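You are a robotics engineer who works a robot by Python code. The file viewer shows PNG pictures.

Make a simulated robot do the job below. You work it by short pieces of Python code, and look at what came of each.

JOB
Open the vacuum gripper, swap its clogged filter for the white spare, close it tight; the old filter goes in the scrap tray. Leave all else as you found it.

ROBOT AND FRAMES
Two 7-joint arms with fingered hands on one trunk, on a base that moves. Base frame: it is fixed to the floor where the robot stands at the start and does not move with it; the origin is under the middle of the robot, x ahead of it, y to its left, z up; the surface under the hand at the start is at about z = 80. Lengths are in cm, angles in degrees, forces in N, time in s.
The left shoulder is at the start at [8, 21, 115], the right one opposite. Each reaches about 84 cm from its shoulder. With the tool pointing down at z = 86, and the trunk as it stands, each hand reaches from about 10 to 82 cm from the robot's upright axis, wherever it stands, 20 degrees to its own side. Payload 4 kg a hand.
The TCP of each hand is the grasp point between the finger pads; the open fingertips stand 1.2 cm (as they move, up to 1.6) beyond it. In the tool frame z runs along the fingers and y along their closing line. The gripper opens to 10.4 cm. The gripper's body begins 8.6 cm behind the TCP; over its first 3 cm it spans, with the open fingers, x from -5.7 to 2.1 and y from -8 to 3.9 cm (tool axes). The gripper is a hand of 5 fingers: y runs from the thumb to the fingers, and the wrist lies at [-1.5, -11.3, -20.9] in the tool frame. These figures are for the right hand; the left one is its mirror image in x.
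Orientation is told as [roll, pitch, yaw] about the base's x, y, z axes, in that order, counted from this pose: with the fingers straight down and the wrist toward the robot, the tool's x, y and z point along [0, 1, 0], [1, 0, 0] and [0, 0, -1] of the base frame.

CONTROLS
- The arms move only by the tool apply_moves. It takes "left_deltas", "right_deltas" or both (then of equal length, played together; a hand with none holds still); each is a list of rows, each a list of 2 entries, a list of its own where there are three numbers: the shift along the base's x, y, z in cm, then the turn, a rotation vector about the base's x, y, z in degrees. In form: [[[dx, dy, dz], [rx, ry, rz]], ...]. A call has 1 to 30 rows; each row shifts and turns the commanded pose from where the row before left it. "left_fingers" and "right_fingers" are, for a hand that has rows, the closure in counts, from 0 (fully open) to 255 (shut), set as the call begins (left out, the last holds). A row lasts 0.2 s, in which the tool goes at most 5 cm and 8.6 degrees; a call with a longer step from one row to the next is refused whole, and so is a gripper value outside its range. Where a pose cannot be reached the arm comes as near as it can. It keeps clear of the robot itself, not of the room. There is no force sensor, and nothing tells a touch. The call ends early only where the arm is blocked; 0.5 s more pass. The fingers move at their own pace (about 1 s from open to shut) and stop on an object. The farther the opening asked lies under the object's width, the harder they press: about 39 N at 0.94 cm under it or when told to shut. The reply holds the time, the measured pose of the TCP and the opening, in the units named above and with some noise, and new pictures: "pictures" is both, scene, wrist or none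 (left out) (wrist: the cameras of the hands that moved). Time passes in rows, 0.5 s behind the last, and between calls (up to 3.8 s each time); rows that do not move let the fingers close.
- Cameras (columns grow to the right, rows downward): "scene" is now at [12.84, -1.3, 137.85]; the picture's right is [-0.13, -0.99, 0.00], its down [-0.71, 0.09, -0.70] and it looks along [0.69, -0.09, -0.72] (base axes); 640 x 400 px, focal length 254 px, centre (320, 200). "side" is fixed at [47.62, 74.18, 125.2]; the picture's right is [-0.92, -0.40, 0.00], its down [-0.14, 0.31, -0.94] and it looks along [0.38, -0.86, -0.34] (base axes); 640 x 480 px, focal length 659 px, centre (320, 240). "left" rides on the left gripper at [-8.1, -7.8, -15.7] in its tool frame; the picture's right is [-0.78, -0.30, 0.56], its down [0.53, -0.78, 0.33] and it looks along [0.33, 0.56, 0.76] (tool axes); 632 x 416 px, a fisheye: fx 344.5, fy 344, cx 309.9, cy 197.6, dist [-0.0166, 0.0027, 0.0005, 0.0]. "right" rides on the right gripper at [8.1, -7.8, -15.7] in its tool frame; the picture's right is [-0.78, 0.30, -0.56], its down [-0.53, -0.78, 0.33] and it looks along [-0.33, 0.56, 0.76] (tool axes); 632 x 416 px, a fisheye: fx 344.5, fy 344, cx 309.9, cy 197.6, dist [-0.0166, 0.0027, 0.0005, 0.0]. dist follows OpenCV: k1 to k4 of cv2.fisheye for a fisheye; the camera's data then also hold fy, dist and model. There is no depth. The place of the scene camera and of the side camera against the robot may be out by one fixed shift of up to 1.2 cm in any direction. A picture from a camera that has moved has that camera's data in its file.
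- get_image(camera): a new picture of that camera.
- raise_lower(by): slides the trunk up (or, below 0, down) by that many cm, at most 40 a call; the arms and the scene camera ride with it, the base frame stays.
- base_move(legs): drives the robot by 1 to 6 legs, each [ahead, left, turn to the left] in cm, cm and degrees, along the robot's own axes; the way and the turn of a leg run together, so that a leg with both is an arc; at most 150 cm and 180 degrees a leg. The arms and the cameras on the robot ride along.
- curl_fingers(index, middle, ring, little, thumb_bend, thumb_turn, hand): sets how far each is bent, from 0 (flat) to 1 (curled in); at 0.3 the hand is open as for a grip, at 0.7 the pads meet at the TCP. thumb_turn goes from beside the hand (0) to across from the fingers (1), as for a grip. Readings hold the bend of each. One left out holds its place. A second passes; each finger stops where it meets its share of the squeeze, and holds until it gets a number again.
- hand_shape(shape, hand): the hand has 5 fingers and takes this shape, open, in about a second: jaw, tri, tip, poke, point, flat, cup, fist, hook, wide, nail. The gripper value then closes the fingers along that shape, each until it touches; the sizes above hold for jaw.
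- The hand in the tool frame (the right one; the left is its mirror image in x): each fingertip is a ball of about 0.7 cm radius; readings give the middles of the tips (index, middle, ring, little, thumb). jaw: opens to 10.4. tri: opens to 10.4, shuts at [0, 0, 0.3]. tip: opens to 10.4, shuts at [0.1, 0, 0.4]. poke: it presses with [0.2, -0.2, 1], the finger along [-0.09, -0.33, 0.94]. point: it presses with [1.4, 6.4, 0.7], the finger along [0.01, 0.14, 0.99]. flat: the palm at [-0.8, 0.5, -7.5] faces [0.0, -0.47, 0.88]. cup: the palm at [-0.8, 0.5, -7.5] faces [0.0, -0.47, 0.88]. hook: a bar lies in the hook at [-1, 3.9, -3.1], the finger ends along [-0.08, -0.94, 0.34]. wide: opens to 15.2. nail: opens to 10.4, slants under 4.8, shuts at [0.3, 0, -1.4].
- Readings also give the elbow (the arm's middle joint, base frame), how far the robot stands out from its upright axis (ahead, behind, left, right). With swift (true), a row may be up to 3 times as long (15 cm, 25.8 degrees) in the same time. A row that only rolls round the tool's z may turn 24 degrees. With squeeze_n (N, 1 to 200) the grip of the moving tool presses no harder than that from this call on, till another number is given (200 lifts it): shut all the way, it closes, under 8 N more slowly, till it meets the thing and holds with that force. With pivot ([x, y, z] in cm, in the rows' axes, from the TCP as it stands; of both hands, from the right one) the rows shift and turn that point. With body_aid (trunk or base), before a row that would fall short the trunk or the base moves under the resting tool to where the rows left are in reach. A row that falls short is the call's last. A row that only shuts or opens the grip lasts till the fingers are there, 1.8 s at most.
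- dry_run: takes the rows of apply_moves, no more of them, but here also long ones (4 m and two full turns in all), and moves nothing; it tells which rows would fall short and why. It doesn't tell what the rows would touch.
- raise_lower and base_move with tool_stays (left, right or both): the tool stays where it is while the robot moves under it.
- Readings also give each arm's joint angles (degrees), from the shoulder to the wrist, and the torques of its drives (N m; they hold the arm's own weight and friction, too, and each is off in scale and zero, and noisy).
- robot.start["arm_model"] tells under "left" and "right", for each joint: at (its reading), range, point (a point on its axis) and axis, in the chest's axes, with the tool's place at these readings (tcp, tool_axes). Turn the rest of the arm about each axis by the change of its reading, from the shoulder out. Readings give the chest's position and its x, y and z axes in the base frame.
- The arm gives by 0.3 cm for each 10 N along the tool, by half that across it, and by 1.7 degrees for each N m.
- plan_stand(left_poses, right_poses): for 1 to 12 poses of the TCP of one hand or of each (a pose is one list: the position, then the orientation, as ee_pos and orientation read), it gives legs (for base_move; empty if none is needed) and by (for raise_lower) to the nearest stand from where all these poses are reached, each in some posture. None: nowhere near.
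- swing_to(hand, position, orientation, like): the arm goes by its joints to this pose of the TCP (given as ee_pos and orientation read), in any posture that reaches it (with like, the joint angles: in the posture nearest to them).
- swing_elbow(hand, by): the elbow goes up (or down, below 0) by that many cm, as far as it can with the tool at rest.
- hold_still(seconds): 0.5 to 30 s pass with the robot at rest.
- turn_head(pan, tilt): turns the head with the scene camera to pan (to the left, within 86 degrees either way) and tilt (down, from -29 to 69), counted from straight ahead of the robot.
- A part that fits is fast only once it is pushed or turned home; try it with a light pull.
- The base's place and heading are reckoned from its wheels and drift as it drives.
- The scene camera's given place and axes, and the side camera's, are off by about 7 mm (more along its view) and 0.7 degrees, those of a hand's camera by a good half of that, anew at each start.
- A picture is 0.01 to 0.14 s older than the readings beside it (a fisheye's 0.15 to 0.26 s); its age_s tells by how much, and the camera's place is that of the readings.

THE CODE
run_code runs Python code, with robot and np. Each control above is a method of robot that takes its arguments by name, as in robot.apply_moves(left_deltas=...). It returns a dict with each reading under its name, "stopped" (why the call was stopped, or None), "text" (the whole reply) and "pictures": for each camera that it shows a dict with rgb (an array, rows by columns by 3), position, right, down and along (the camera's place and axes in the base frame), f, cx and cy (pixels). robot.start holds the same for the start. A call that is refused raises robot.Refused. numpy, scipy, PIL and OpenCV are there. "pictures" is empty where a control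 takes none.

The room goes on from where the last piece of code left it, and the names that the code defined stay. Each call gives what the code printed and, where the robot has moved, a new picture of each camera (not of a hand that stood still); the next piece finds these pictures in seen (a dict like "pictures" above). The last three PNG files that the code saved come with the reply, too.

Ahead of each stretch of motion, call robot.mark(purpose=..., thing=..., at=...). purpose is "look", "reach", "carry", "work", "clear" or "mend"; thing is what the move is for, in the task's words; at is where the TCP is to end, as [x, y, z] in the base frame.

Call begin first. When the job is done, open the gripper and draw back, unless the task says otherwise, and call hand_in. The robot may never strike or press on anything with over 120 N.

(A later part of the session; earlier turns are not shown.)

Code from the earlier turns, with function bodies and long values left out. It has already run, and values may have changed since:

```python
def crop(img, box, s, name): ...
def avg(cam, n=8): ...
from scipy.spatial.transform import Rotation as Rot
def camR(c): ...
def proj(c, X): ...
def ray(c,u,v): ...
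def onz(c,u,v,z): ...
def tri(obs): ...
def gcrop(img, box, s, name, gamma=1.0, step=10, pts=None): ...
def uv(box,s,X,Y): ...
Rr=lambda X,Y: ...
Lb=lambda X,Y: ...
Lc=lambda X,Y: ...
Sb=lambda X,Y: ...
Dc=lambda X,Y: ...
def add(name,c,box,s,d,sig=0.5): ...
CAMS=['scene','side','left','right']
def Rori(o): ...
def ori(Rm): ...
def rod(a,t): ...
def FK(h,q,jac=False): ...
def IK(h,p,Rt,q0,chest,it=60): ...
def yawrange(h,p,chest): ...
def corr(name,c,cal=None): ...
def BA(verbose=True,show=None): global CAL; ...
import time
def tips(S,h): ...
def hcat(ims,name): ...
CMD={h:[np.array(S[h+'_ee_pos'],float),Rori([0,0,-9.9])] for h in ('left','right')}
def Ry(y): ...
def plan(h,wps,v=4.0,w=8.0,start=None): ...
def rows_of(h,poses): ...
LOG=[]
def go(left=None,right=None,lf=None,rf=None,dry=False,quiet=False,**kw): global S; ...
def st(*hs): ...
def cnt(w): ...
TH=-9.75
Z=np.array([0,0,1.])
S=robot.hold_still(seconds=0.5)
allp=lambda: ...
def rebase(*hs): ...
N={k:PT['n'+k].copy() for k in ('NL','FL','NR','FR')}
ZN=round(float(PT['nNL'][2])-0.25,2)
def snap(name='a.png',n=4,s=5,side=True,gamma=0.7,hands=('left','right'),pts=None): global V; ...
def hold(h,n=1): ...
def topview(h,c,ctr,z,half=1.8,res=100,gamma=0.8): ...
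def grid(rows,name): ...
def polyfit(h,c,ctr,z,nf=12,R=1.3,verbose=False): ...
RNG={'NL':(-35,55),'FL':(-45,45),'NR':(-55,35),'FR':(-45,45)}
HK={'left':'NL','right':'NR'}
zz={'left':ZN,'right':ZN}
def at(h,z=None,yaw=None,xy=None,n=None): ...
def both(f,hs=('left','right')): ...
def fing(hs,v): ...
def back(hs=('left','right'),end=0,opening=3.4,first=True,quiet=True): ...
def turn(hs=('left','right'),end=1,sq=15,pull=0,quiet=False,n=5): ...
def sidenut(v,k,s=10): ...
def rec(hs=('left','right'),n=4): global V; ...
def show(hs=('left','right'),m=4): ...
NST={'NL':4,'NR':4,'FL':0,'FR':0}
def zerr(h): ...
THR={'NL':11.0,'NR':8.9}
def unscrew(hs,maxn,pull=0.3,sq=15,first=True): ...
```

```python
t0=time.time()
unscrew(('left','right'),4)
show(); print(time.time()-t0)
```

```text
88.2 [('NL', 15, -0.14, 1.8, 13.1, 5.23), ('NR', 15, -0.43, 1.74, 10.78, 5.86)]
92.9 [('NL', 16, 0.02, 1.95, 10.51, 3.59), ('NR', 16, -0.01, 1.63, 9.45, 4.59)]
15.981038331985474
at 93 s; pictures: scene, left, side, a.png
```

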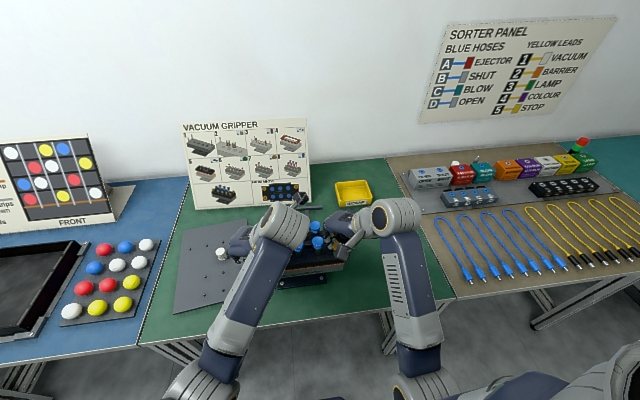

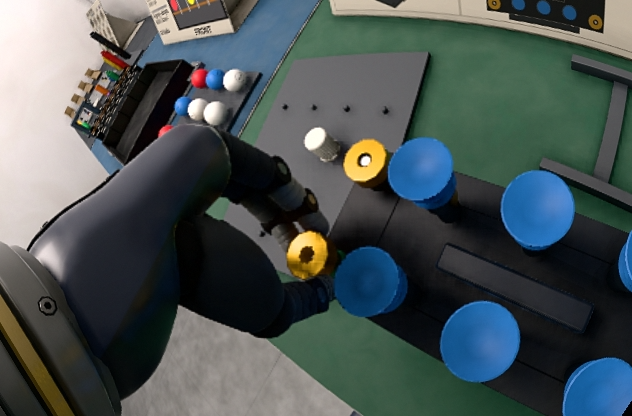

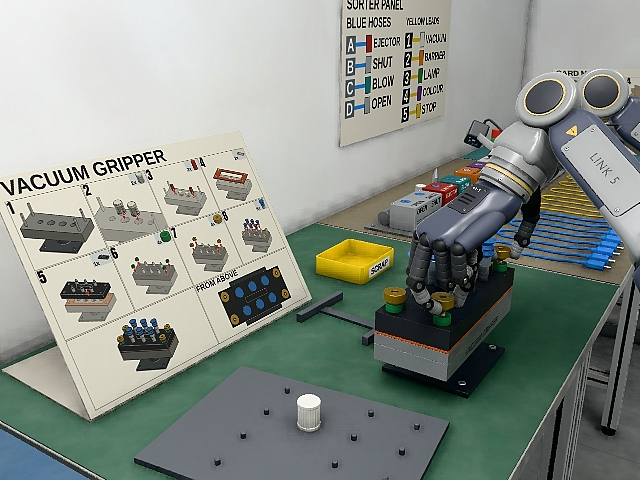

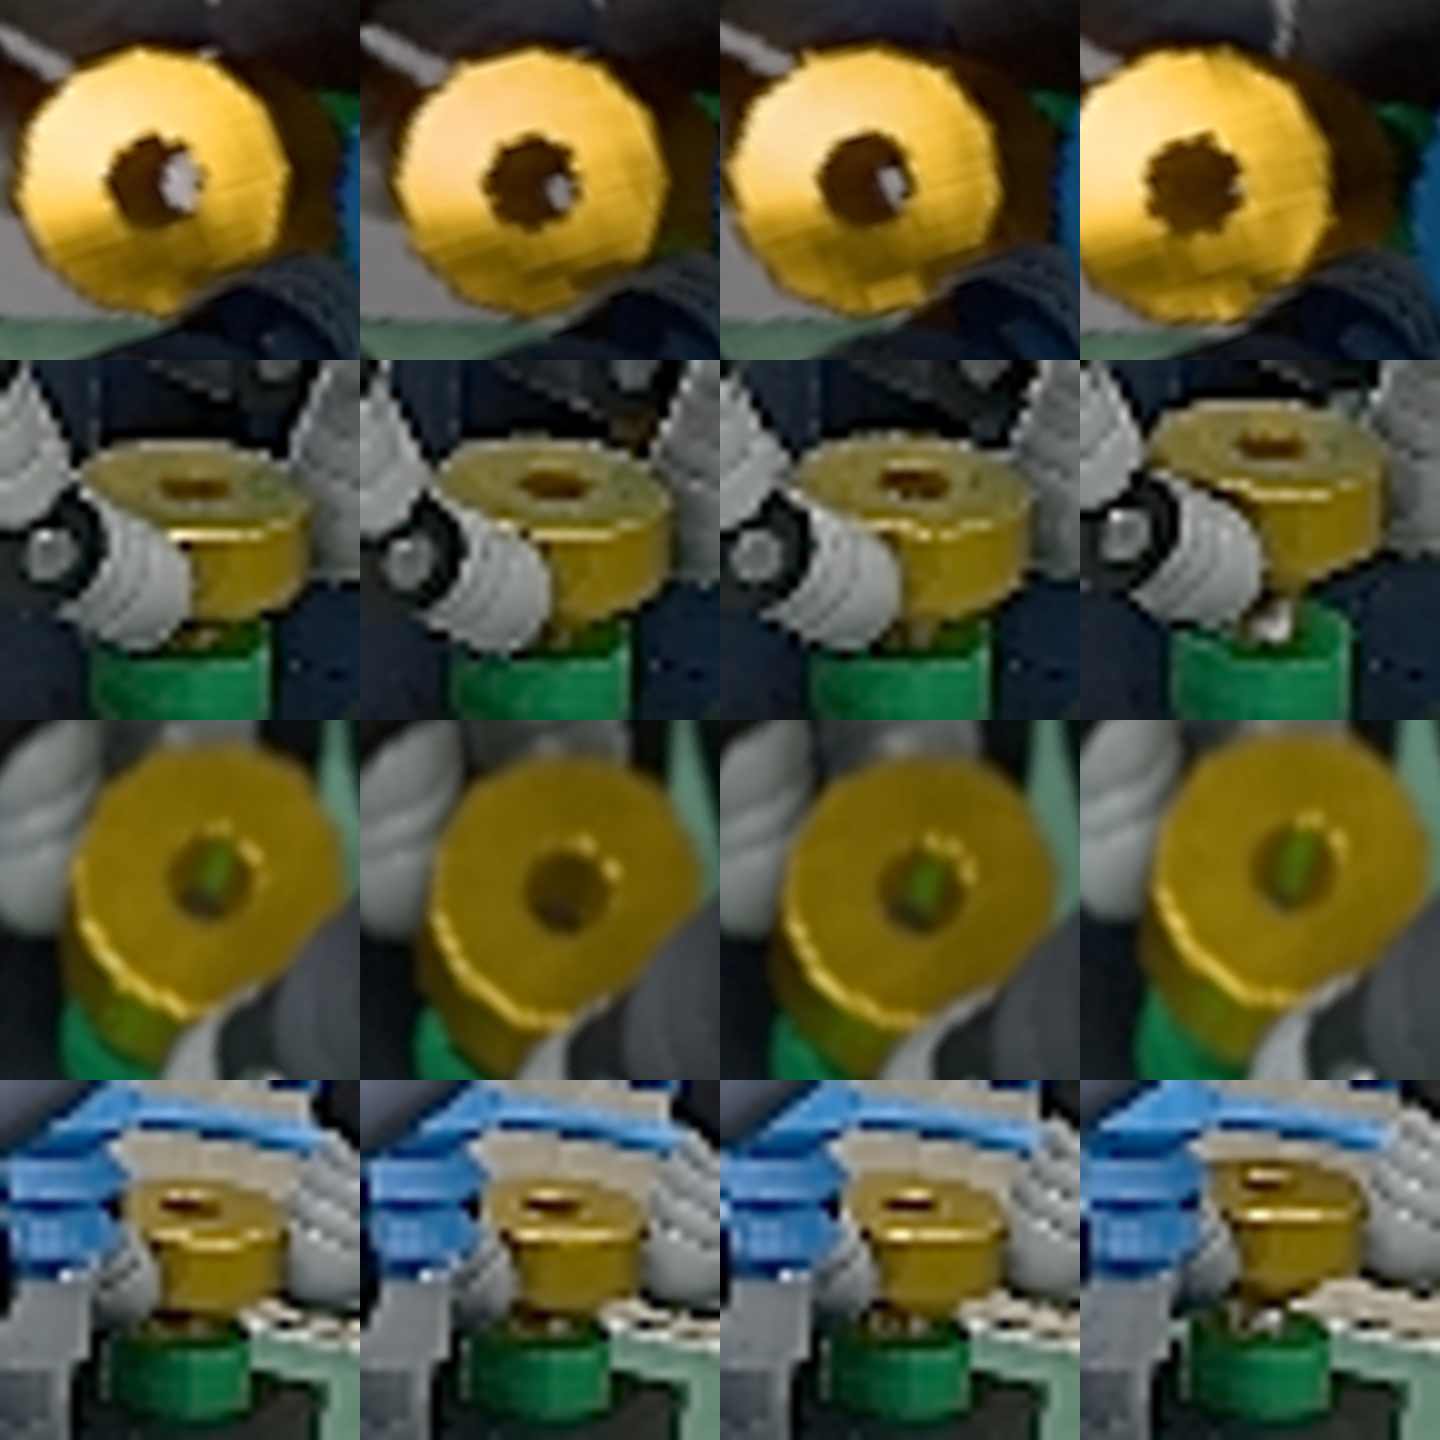

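```python
C=np.mean([N[k] for k in N],0); ex=rod(Z,np.radians(TH))@[1,0,0]; ey=rod(Z,np.radians(TH))@[0,1,0]
print(C, np.degrees(np.arctan2(*(N['NL']+N['FL']-N['NR']-N['FR'])[[0,1]])))
def B(a,b,z): return np.r_[(C+a*ex+b*ey)[:2],z]
ZT,ZP=80.15,80.75
def path(h,pts,R1=None,n=None,v=3.6,rad=4.0,turn=(0.1,0.85),v0=1.5,v1=0.8,acc=1.1,start=None):
    """flowing path through pts (rounded corners), eased in and out; turns to R1 on the way"""
    p0,Ra=start or CMD[h]; P=[np.array(p0,float)]+[np.array(p,float) for p in pts]
    D=[P[0]]
    for i in range(1,len(P)-1):
        a,b,c=P[i-1],P[i],P[i+1]; l1,l2=np.linalg.norm(b-a),np.linalg.norm(c-b)
        rr=rad[i-1] if np.ndim(rad) else rad
        s=b+(a-b)/l1*min(rr,l1*0.5); e=b+(c-b)/l2*min(rr,l2*0.5)
        D+=[(1-t)**2*s+2*t*(1-t)*b+t*t*e for t in np.linspace(0,1,15)]
    D=np.array(D+[P[-1]]); s=np.r_[0,np.cumsum(np.linalg.norm(np.diff(D,axis=0),axis=1)+1e-9)]; Lt=s[-1]
    g=np.linspace(0,Lt,400); vel=np.minimum(v,np.minimum(np.sqrt(v0**2*0.5+2*acc*g),np.sqrt(v1**2*0.4+2*acc*0.6*(Lt-g))))
    T=np.r_[0,np.cumsum(np.diff(g)/((vel[1:]+vel[:-1])/2))]
    rv=np.zeros(3) if R1 is None else Rot.from_matrix(R1@Ra.T).as_rotvec()
    need=max(int(np.ceil(T[-1])),int(np.ceil(np.degrees(np.linalg.norm(rv))/8.3/(turn[1]-turn[0]))))
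    n=max(n or 0,need); out=[]
    for i in range(1,n+1):
        si=np.interp(i/n*T[-1],T,g); f=np.clip((i/n-turn[0])/(turn[1]-turn[0]),0,1)
        out.append((np.array([np.interp(si,s,D[:,j]) for j in range(3)]),Rot.from_rotvec(rv*f).as_matrix()@Ra))
    return out
def paths(spec):
    o={h:path(h,*a,**k) for h,(a,k) in spec.items()}; n=max(len(v) for v in o.values())
    return {h:path(h,*a,**dict(k,n=n)) for h,(a,k) in spec.items()}
PARK={'nNL':np.array([62.2,26.0,ZP]),'nFL':np.array([67.8,25.6,ZP]),'sNL':np.array([73.4,25.6,ZP]),'sFL':np.array([73.3,21.2,ZP]),
      'nNR':B(8.5,-29.0,ZT),'nFR':B(8.5,-23.5,ZT),'sNR':B(14.5,-29.0,ZT),'sFR':B(14.5,-23.5,ZT)}
PYAW={'left':10,'right':0}
def to_park(h,key,dz=1.12,zup=97.5):
    p=CMD[h][0]; q=PARK[key]
    return ([np.r_[p[:2],zup],np.r_[q[:2],zup-3],q+Z*dz],Ry(TH+PYAW[h])),dict(rad=[2.0,7.0],turn=(0.15,0.75))
pp=paths({'left':to_park('left','nNL'),'right':to_park('right','nNR')})
for h in pp: print(h,[np.round(p[0],1).tolist() for p in pp[h]])
go(**pp,dry=True)
```

```text
[62.68673576 -5.37583229 93.25983777] 9.823742929521798
left [[61.4, 5.0, 95.2], [61.4, 6.1, 97.2], [61.5, 9.4, 96.9], [61.7, 12.8, 96.4], [61.8, 16.3, 95.9], [61.9, 19.7, 95.4], [62.1, 22.9, 94.2], [62.2, 25.2, 91.8], [62.2, 26.0, 88.7], [62.2, 26.0, 86.1], [62.2, 26.0, 84.1], [62.2, 26.0, 82.7], [62.2, 26.0, 81.9]]
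right [[57.9, -14.7, 95.3], [58.4, -15.9, 97.3], [59.7, -19.2, 96.8], [61.0, -22.5, 96.4], [62.3, -25.8, 95.9], [63.7, -29.1, 95.4], [64.9, -32.3, 94.3], [65.8, -34.6, 91.8], [66.1, -35.4, 88.5], [66.2, -35.4, 85.7], [66.2, -35.4, 83.6], [66.2, -35.4, 82.1], [66.2, -35.4, 81.3]]
every row is in reach
left fingertips at the last pose, as now bent (base frame): [[63.7, 25.1, 81.5], [63.7, 27.0, 81.6], [61.6, 28.5, 88.3], [61.6, 29.6, 88.8], [60.4, 26.1, 81.6]]
right fingertips at the last pose, as now bent (base frame): [[67.7, -34.8, 80.8], [67.6, -36.5, 80.8], [65.2, -37.8, 87.7], [64.9, -38.9, 88.2], [64.5, -35.0, 80.9]]
at 93 s; pictures: scene, side
```

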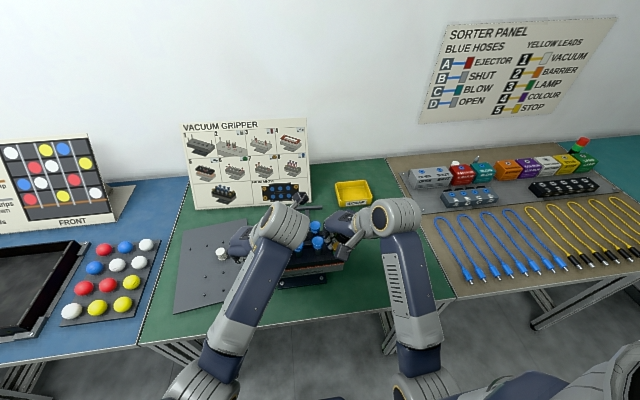

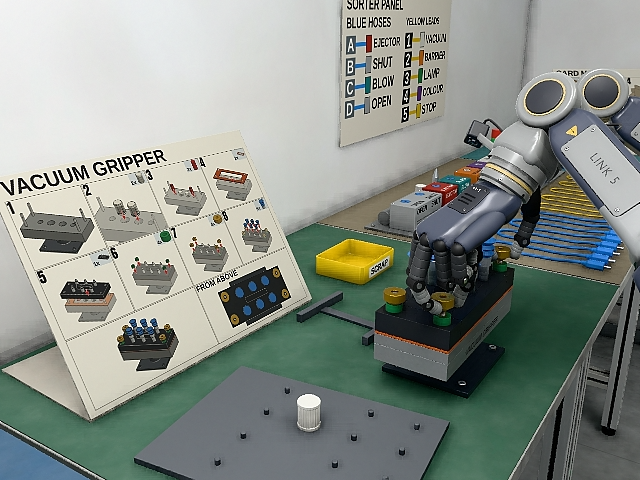

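```python
robot.mark(purpose="carry", thing="the two near thumb nuts", at=(PARK['nNL']+Z*1.12).tolist())
go(**pp)
print(S['left_fingertips'],S['right_fingertips'])
snap('a.png',side=False)
A4_={c:avg(c,4) for c in CAMS}
gcrop(A4_['side']['rgb'],(300,380,480,480),7,'b.png',gamma=.8)
gcrop(A4_['side']['rgb'],(365,220,545,350),7,'c.png',gamma=.7)
```

```text
t=96.7 l pos [62.18, 25.94, 81.99] ori [0.0, 0.2, 0.3] err [-0.02 -0.06  0.12] [-0.   0.2  0. ] w 1.88 
     tq [-0.63, 4.62, -0.73, 4.25, 0.2, 0.63, 0.15] q [4.8, -0.1, 15.1, 99.7, 6.4, -63.3, -10.7] elb [21.93, 22.28, 96.17]
t=96.7 r pos [65.99, -35.76, 81.35] ori [-0.1, 0.2, -9.8] err [-0.16 -0.36  0.08] [-0.1  0.2 -0. ] w 1.79 
     tq [0.75, 11.23, -0.92, 5.42, 0.26, 0.81, 0.12] q [-0.7, 27.5, 22.2, 68.0, 3.6, -59.1, -23.3] elb [28.9, -19.91, 98.49]
[[-0.87, 1.61, 0.38], [1.03, 1.48, 0.32], [2.43, -0.4, -6.64], [3.68, -0.62, -7.09], [0.16, -1.74, 0.27]] [[0.91, 1.27, 0.42], [-0.83, 1.6, 0.45], [-2.51, -0.32, -6.47], [-3.75, -0.61, -7.16], [-0.03, -1.83, 0.33]]
at 97 s; pictures: scene, right, left, side, a.png, b.png, c.png
```

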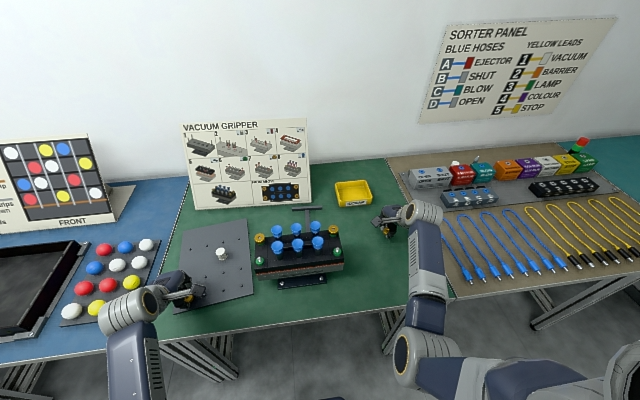

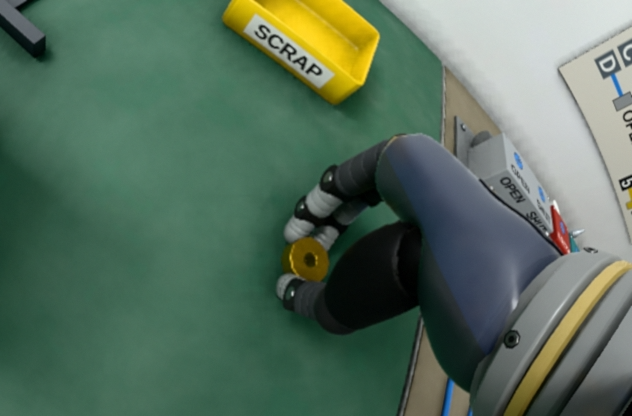

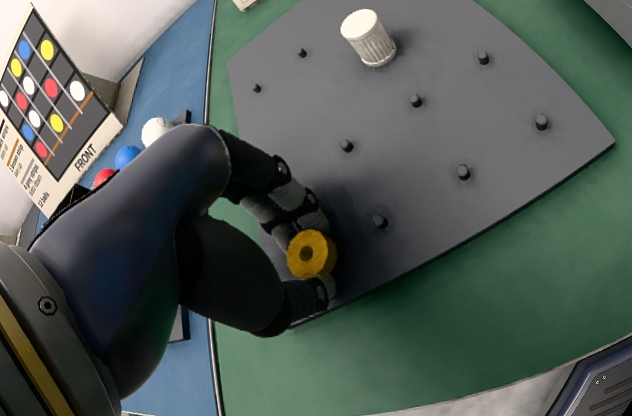

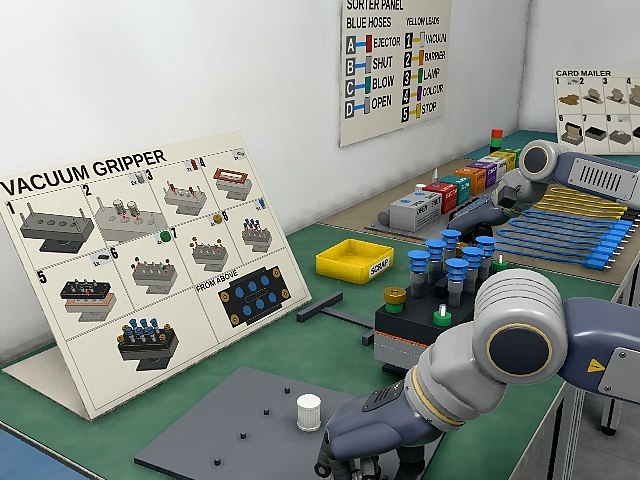

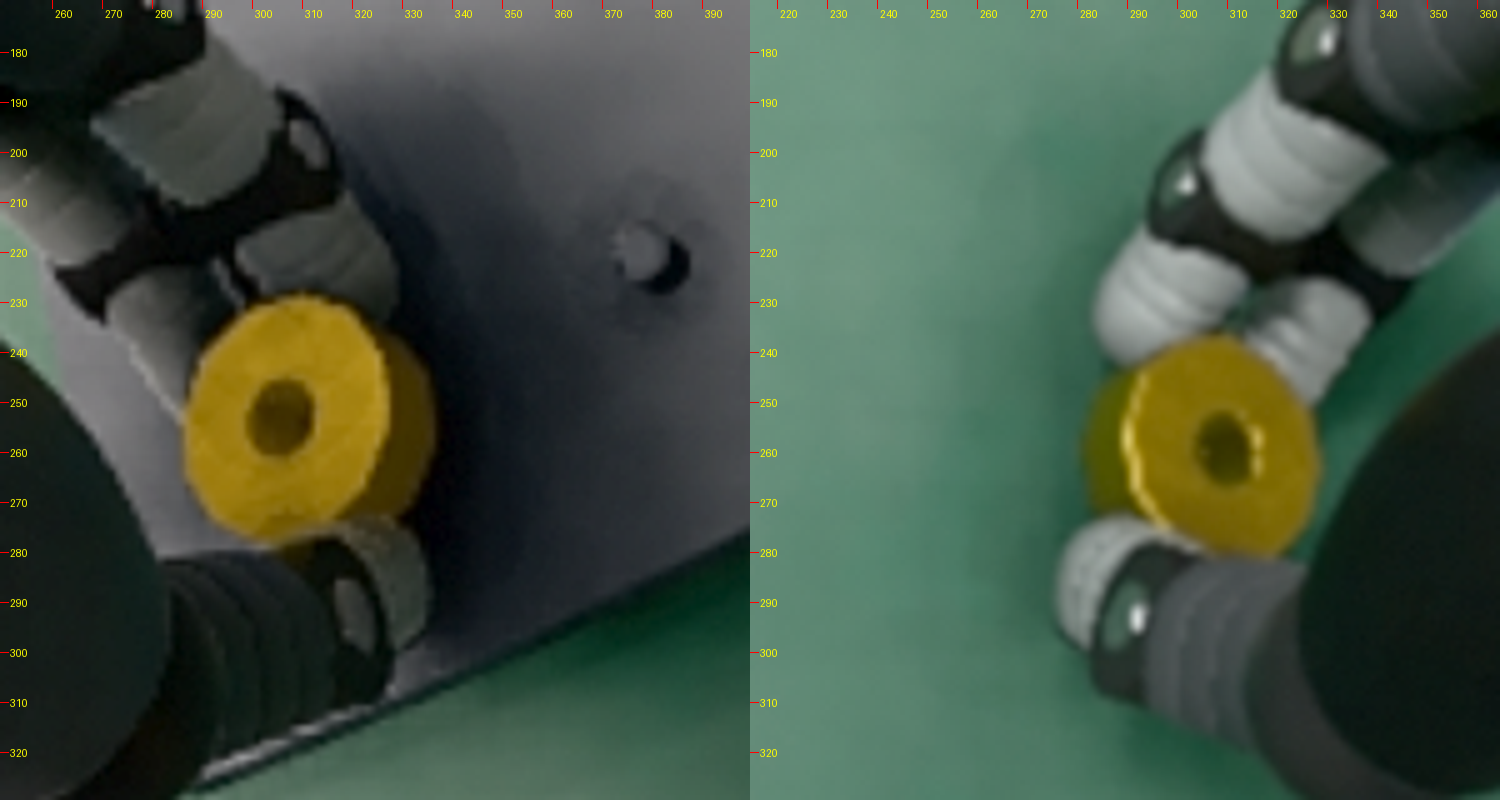

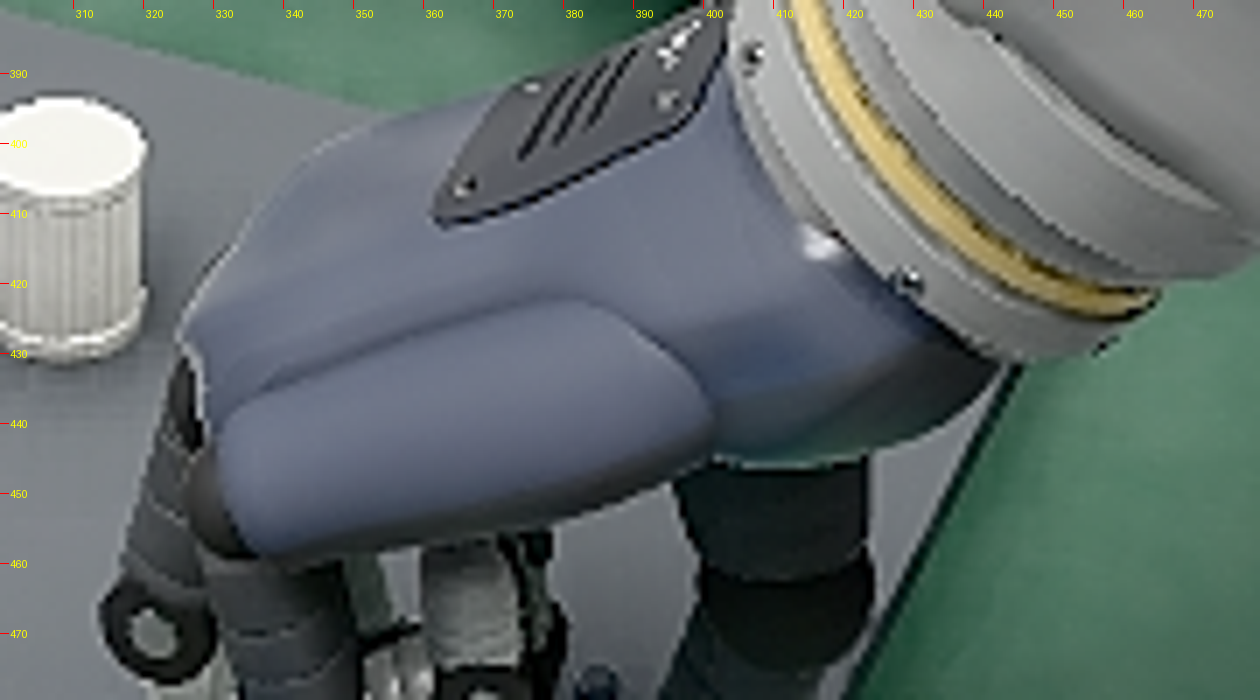

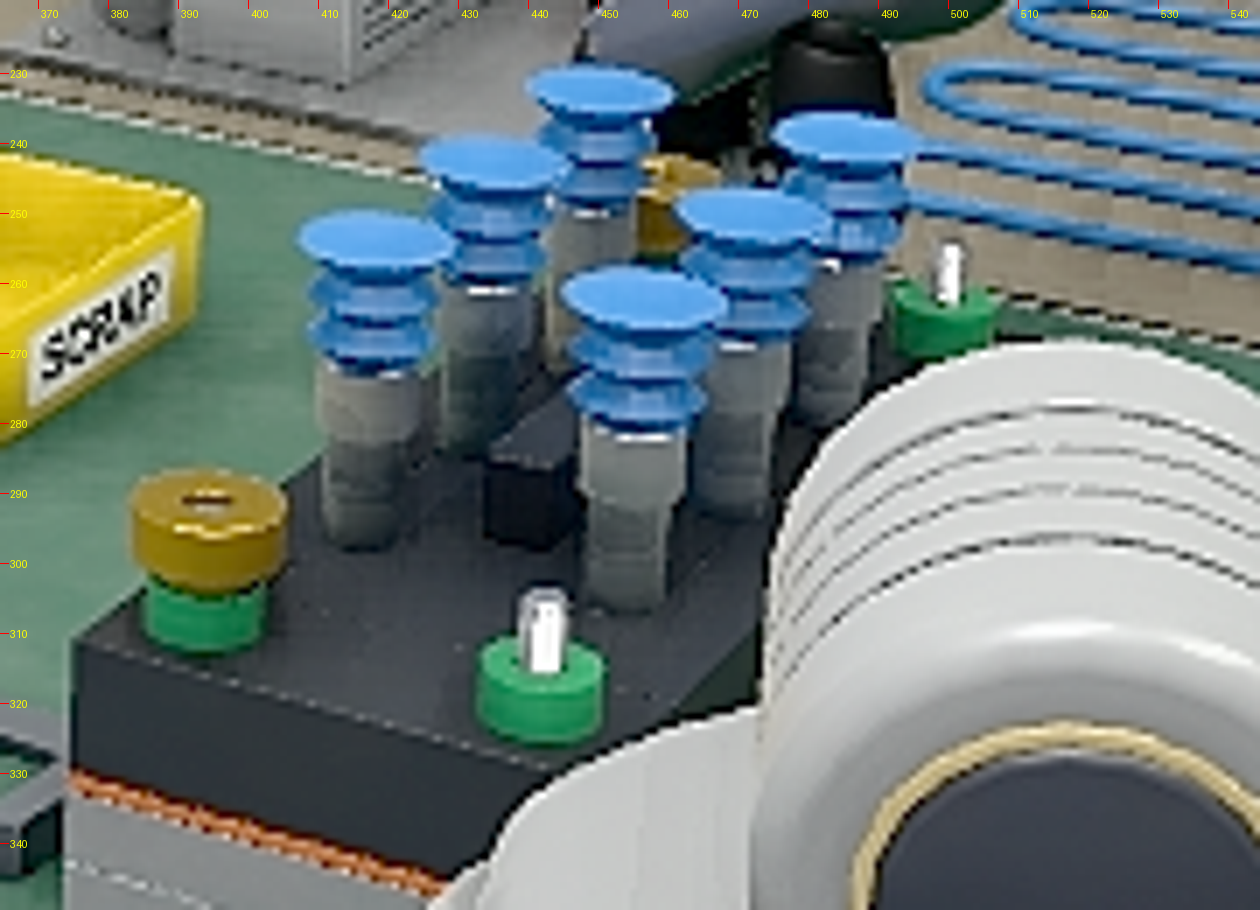

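```python
robot.mark(purpose="clear", thing="the two near thumb nuts", at=(PARK['nNL']+Z*1.12).tolist())
go(plan('left',[(CMD['left'][0]-Z*0.08,CMD['left'][1],1)]),plan('right',[(CMD['right'][0]-Z*0.08,CMD['right'][1],1)]))
go(hold('left'),hold('right'),lf=cnt(3.6),rf=cnt(3.6))
snap('a.png',side=False,n=6)
VP1=V
for h,k in (('left','nNL'),('right','nNR')):
    for dz in (1.1,1.3): print(h,dz,polyfit(h,V[h],PARK[k],PARK[k][2]+dz),CMD[h][0])
grid([[topview(h,V[h],PARK[k],PARK[k][2]+1.2) for h,k in (('left','nNL'),('right','nNR'))]],'b.png')
```

```text
t=97.1 l pos [62.2, 25.94, 81.98] ori [0.0, 0.2, 0.3] err [ 0.   -0.06  0.19] [-0.   0.2  0. ] w 1.88 
     tq [-0.54, 4.1, -0.74, 2.78, 0.18, 0.64, 0.06] q [4.8, 0.0, 15.1, 99.6, 6.4, -63.2, -10.7] elb [22.05, 22.65, 96.33]
t=97.1 r pos [66.2, -35.56, 81.3] ori [-0.1, 0.1, -9.9] err [ 0.05 -0.16  0.11] [-0.1  0.1 -0.1] w 1.79 
     tq [0.42, 10.46, -1.01, 5.55, 0.26, 0.87, 0.12] q [-0.7, 27.4, 22.2, 67.9, 3.6, -58.9, -23.3] elb [28.9, -19.91, 98.49]
t=98.6 l pos [62.32, 25.96, 82.04] ori [0.1, -0.4, 0.3] err [ 0.12 -0.04  0.25] [ 0.1 -0.4  0.1] w 3.63 
     tq [-0.39, 3.15, -0.63, 3.27, -0.03, 0.18, 0.08] q [4.8, -0.2, 15.0, 99.6, 6.6, -62.6, -10.7] elb [21.92, 22.24, 95.97]
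t=98.6 r pos [66.2, -35.56, 81.28] ori [-0.1, 0.2, -9.9] err [ 0.05 -0.16  0.09] [-0.1  0.2 -0.1] w 3.62 
     tq [0.61, 10.72, -0.74, 5.4, 0.17, 0.65, 0.16] q [-0.7, 27.4, 22.2, 67.9, 3.6, -59.0, -23.3] elb [28.9, -19.91, 98.49]
left 1.1 (array([62.74 , 26.108]), np.float64(1.381), np.float64(0.9), np.float64(14.6)) [62.2  26.   81.79]
left 1.3 (array([62.633, 26.001]), np.float64(1.366), np.float64(0.7), np.float64(10.1)) [62.2  26.   81.79]
right 1.1 (array([ 65.93 , -35.849]), np.float64(1.393), np.float64(11.3), np.float64(11.9)) [ 66.15282665 -35.39642878  81.19      ]
right 1.3 (array([ 65.85 , -35.729]), np.float64(1.376), np.float64(11.3), np.float64(10.2)) [ 66.15282665 -35.39642878  81.19      ]
at 99 s; pictures: scene, right, left, side, a.png, b.png
```

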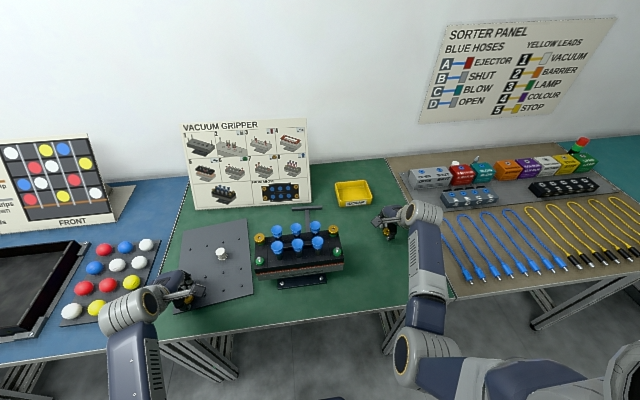

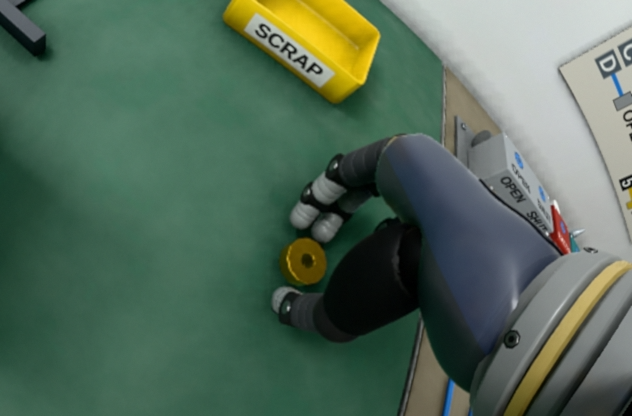

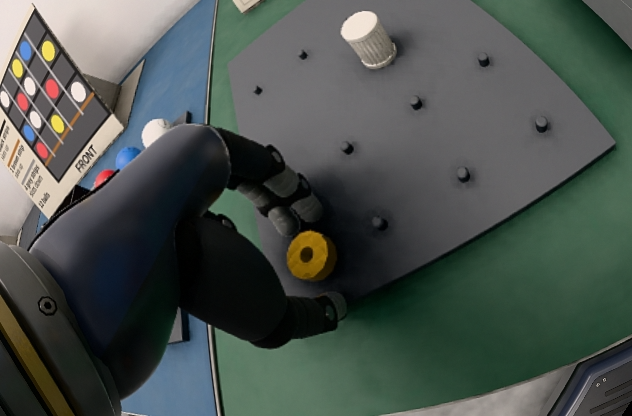

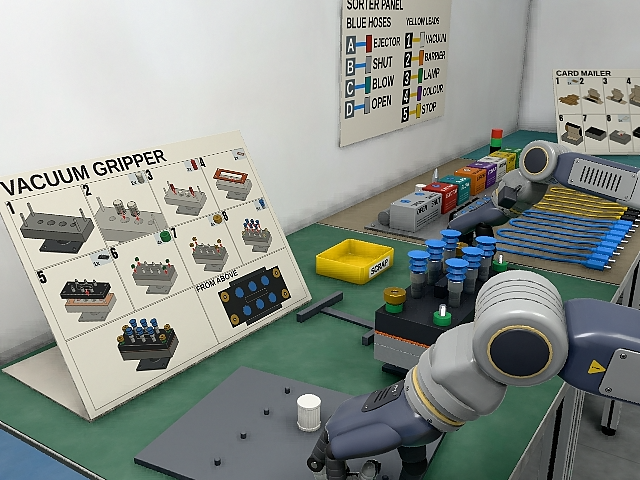

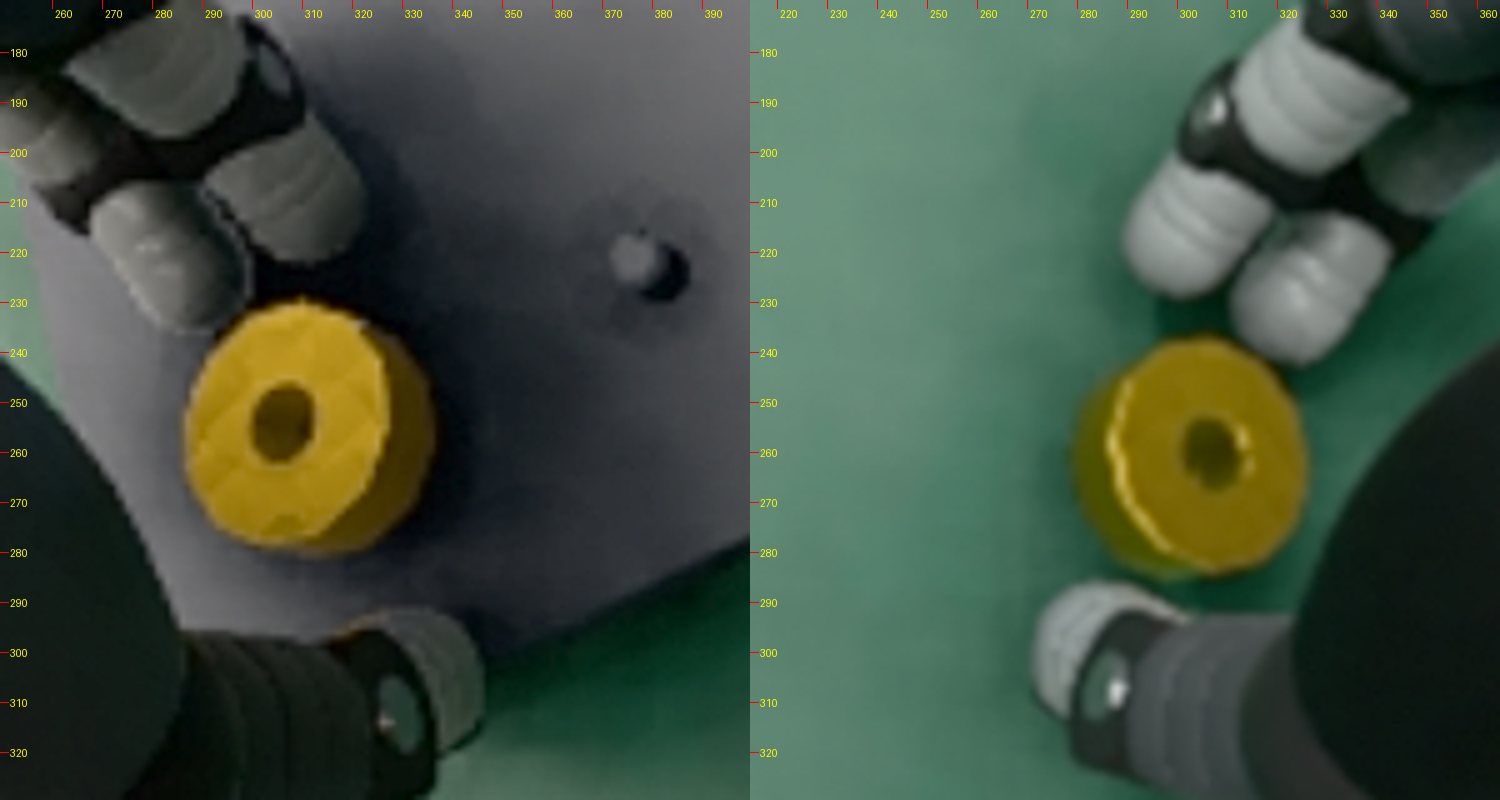

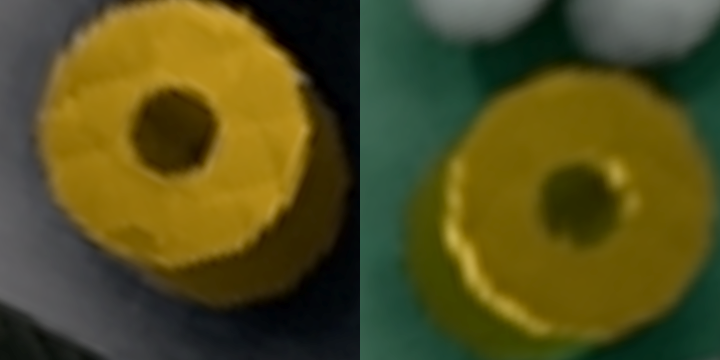

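```python
PUT={'nNL':(CMD['left'][0].copy()+Z*0.2,10),'nNR':(CMD['right'][0].copy(),0)}
HK.update(left='FL',right='FR'); zz.update(left=ZN,right=ZN)
def from_park(h,z,yaw,xy=None,zup=98.0):
    p=CMD[h][0]; q=N[HK[h]][:2] if xy is None else xy
    return ([np.r_[p[:2],zup-4],np.r_[q,zup],np.r_[q,z]],Ry(TH+yaw)),dict(rad=[7.0,2.2],turn=(0.15,0.72))
pp=paths({h:from_park(h,ZN,-45) for h in HK})
for h in pp: print(h,[np.round(p[0],1).tolist() for p in pp[h]])
robot.mark(purpose="reach", thing="the two far thumb nuts", at=[*N['FL'][:2],ZN])
go(**pp,lf=cnt(3.6),rf=cnt(3.6))
snap(pts=list(N.values()))
```

```text
left [[62.2, 26.0, 83.3], [62.2, 26.0, 85.7], [62.2, 25.9, 89.0], [62.5, 24.8, 92.2], [63.1, 22.3, 94.3], [63.8, 19.1, 95.2], [64.6, 15.9, 95.8], [65.4, 12.7, 96.4], [66.1, 9.4, 97.0], [66.8, 6.4, 97.5], [67.4, 4.2, 97.0], [67.4, 4.0, 95.1], [67.4, 4.0, 93.8], [67.4, 4.0, 93.0]]
right [[66.2, -35.4, 82.6], [66.2, -35.4, 84.9], [66.2, -35.4, 87.9], [66.1, -34.7, 91.1], [65.9, -32.8, 93.6], [65.6, -29.9, 95.0], [65.2, -26.8, 95.7], [64.9, -23.7, 96.4], [64.5, -20.6, 97.0], [64.2, -17.8, 97.6], [64.0, -15.9, 96.7], [64.0, -15.7, 95.0], [64.0, -15.7, 93.7], [64.0, -15.7, 93.0]]
t=102.6 l pos [67.38, 3.87, 92.97] ori [0.0, 0.5, -54.7] err [-0.05 -0.08 -0.05] [0.4 0.3 0. ] w 3.59 
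     tq [-0.79, 11.11, -0.78, 4.71, 0.55, 0.72, 0.15] q [-5.1, 29.4, 2.8, 87.1, 22.3, -88.0, -37.6] elb [36.8, 19.16, 98.95]
t=102.6 r pos [64.13, -15.85, 92.99] ori [-0.1, -0.1, -54.8] err [ 0.11 -0.11 -0.03] [-0.1  0.  -0.1] w 3.62 
     tq [0.43, 10.85, -1.42, 4.53, -0.92, 0.41, 0.14] q [-35.3, 33.2, 13.7, 82.0, -41.7, -95.4, 56.4] elb [30.01, -11.83, 99.95]
at 103 s; pictures: scene, right, left, side, a.png, s.png
```

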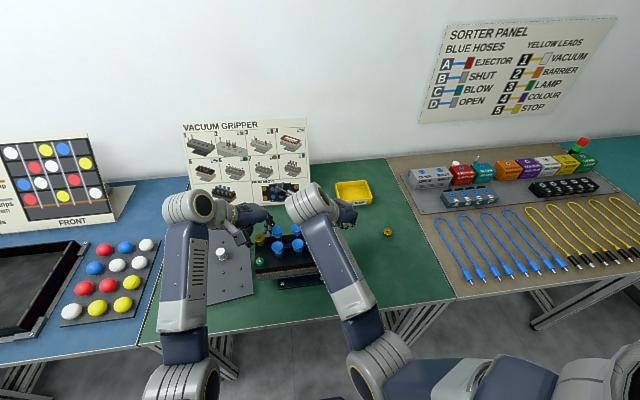

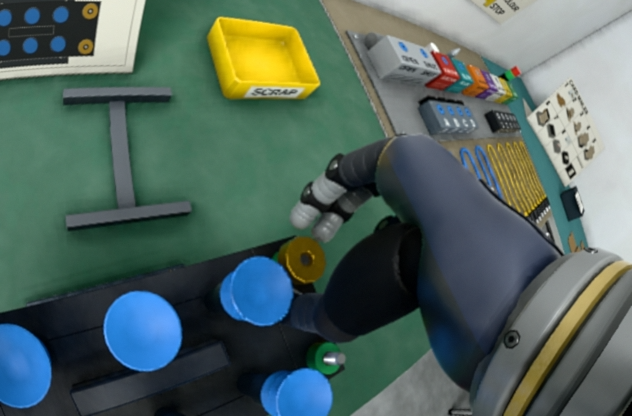

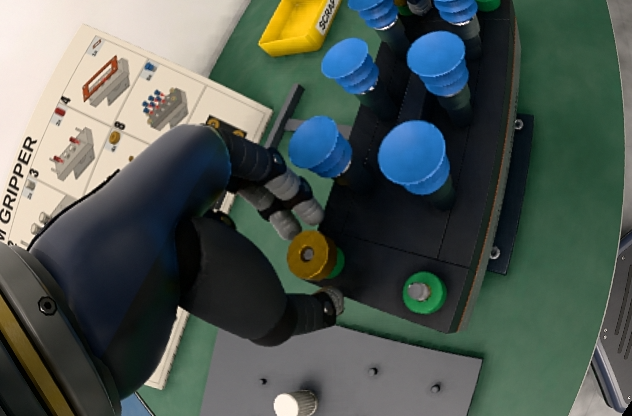

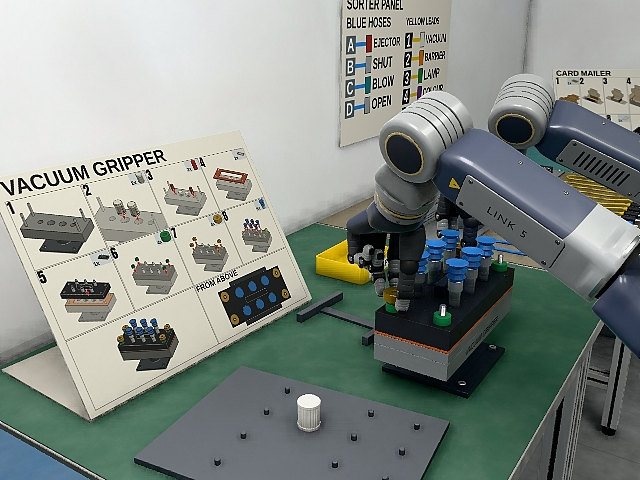

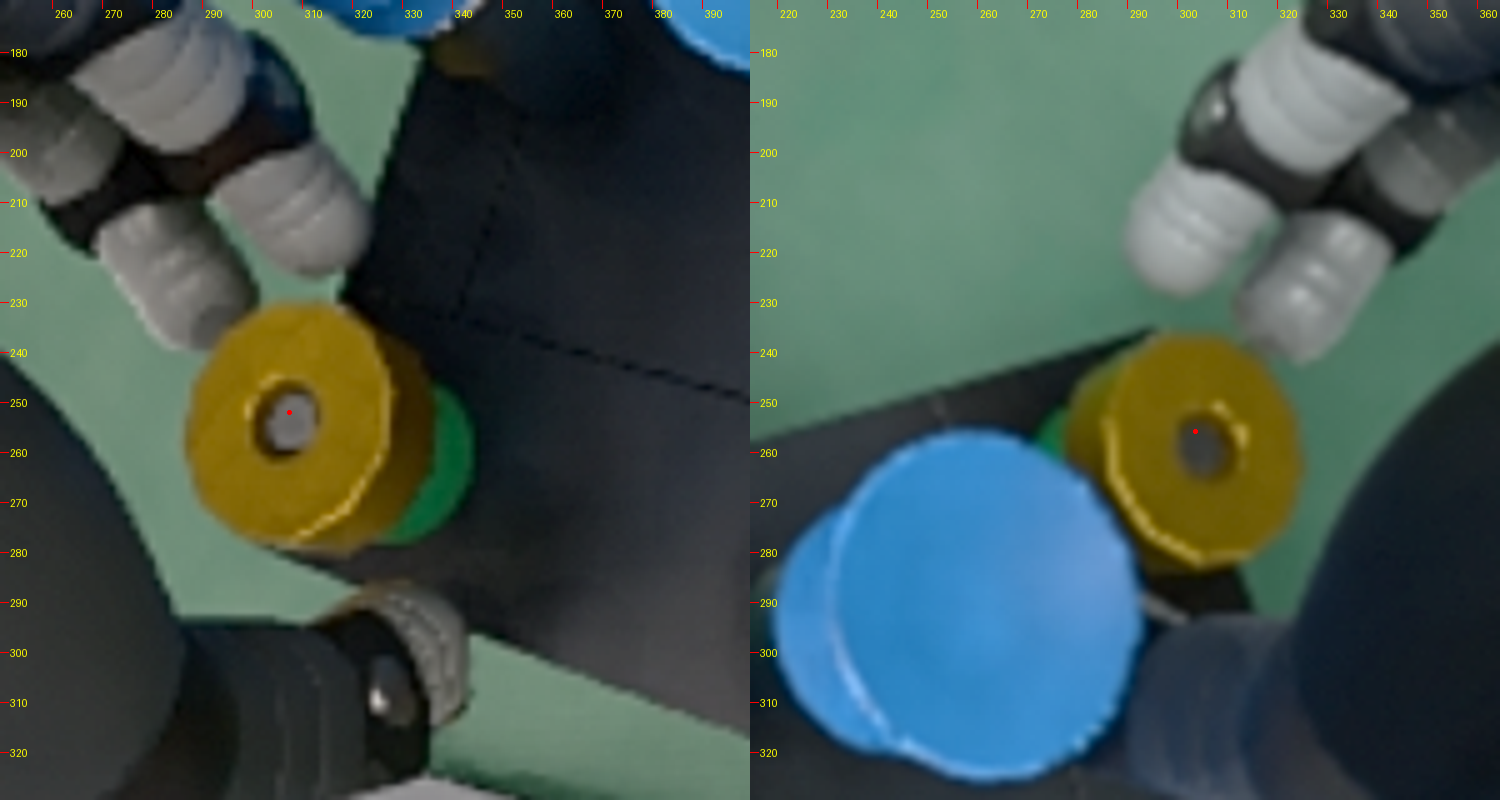

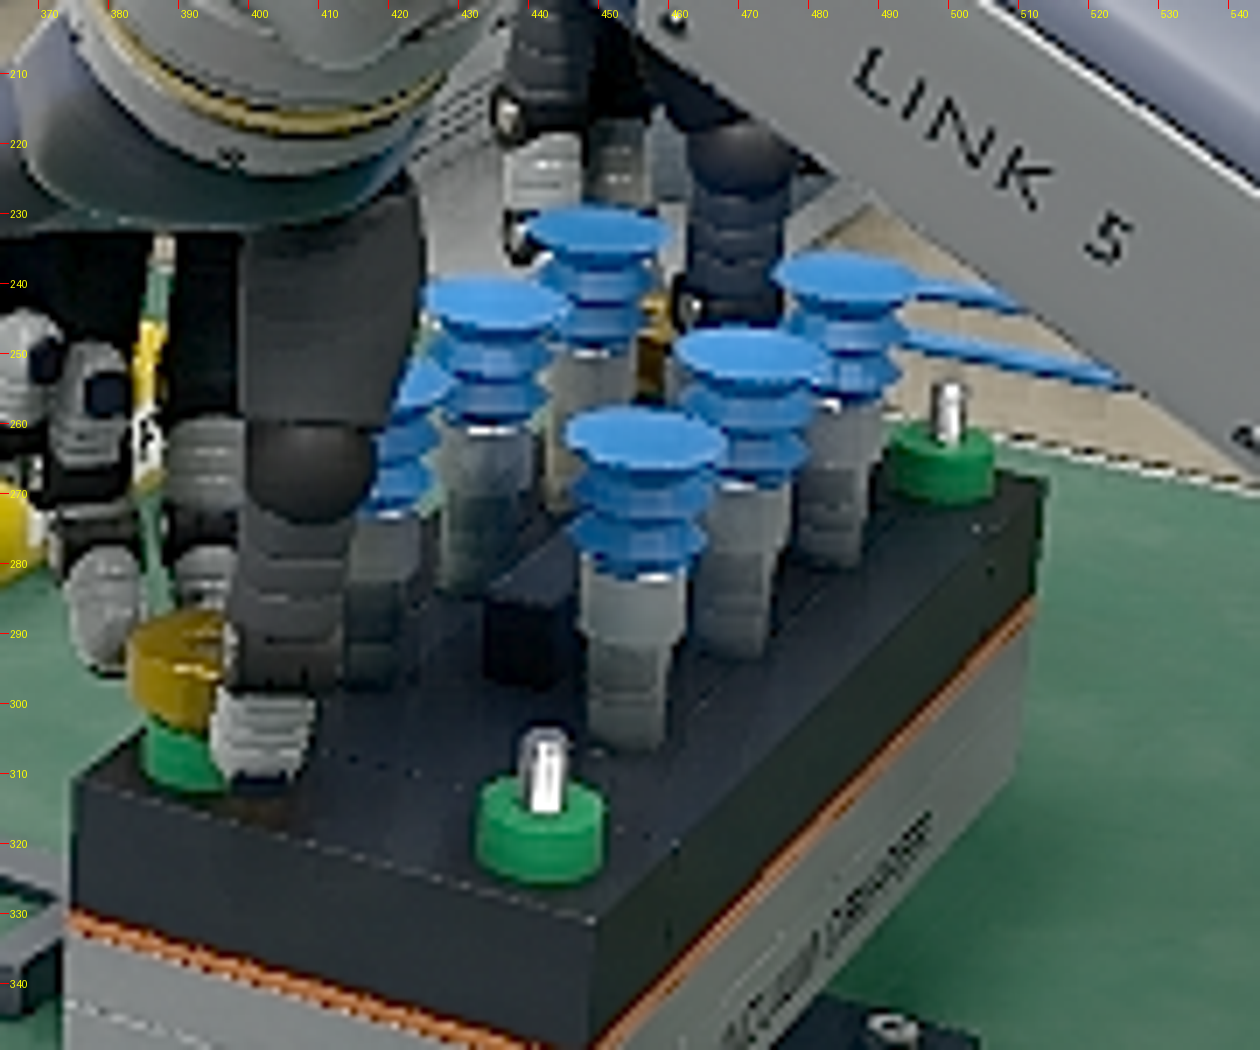

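```python
VFtight=V
for h in HK: print(HK[h],polyfit(h,V[h],N[HK[h]],93.26))
r=go(**both(lambda h:plan(h,[at(h,yaw=45,n=5)])),dry=True)
assert 'every row is in reach' in r['text']
robot.mark(purpose="work", thing="unscrew the two far thumb nuts", at=[*N['FL'][:2],ZN+0.7])
turn(sq=26,n=6)
NST.update(FL=1,FR=1); rec()
unscrew(('left','right'),5,pull=0.03)
show()
```

```text
FL (array([67.443,  4.045]), np.float64(1.345), np.float64(21.3), np.float64(17.9))
FR (array([ 63.805, -15.76 ]), np.float64(1.375), np.float64(21.4), np.float64(19.5))
every row is in reach
left fingertips at the last pose, as now bent (base frame): [[69.9, 4.7, 92.6], [68.9, 6.1, 92.6], [65.4, 5.6, 98.5], [64.7, 6.4, 99.2], [65.3, 2.4, 92.7]]
right fingertips at the last pose, as now bent (base frame): [[65.6, -13.6, 92.6], [66.6, -15.0, 92.6], [64.9, -18.2, 98.5], [65.5, -19.2, 99.2], [61.9, -17.3, 92.7]]
t=105.5 l pos [67.45, 3.94, 93.15] ori [-0.3, 0.1, 35.7] err [ 0.02 -0.01  0.13] [-0.3 -0.1  0.5] w 1.64 
     tq [0.46, 11.59, -0.66, 4.66, -1.5, 0.04, 0.05] q [-28.9, 32.6, 4.0, 82.2, -37.2, -98.1, 59.9] elb [34.97, 13.5, 99.65]
t=105.5 r pos [64.07, -15.5, 92.98] ori [0.1, -0.1, 35.5] err [ 0.05  0.24 -0.04] [ 0.1 -0.   0.3] w 1.76 
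     tq [2.12, 11.13, 0.11, 5.19, 0.02, 1.09, -0.01] q [-12.5, 29.9, 13.3, 87.0, 19.2, -89.1, -41.7] elb [29.82, -17.58, 99.12]
   tips left [[-0.94, 1.49, 0.34], [0.9, 1.56, 0.41], [-0.02, -1.79, 0.38]]
   tips right [[0.82, 1.25, 0.35], [-1.03, 1.37, 0.33], [0.02, -1.91, 0.15]]
111.5 [('FL', 2, 0.06, 1.77, 12.83, 4.92), ('FR', 2, -0.17, 1.82, 12.79, 5.4)]
116.8 [('FL', 3, -0.14, 1.9, 12.32, 4.73), ('FR', 3, -0.03, 1.62, 12.18, 4.98)]
121.9 [('FL', 4, -0.0, 1.82, 12.51, 4.85), ('FR', 4, -0.11, 1.63, 12.38, 5.33)]
127.4 [('FL', 5, 0.07, 1.75, 11.85, 4.87), ('FR', 5, -0.08, 1.62, 11.44, 5.2)]
132.7 [('FL', 6, 0.14, 1.56, 12.64, 4.49), ('FR', 6, 0.12, 1.9, 11.48, 5.2)]
at 133 s; pictures: scene, right, left, side, a.png
```

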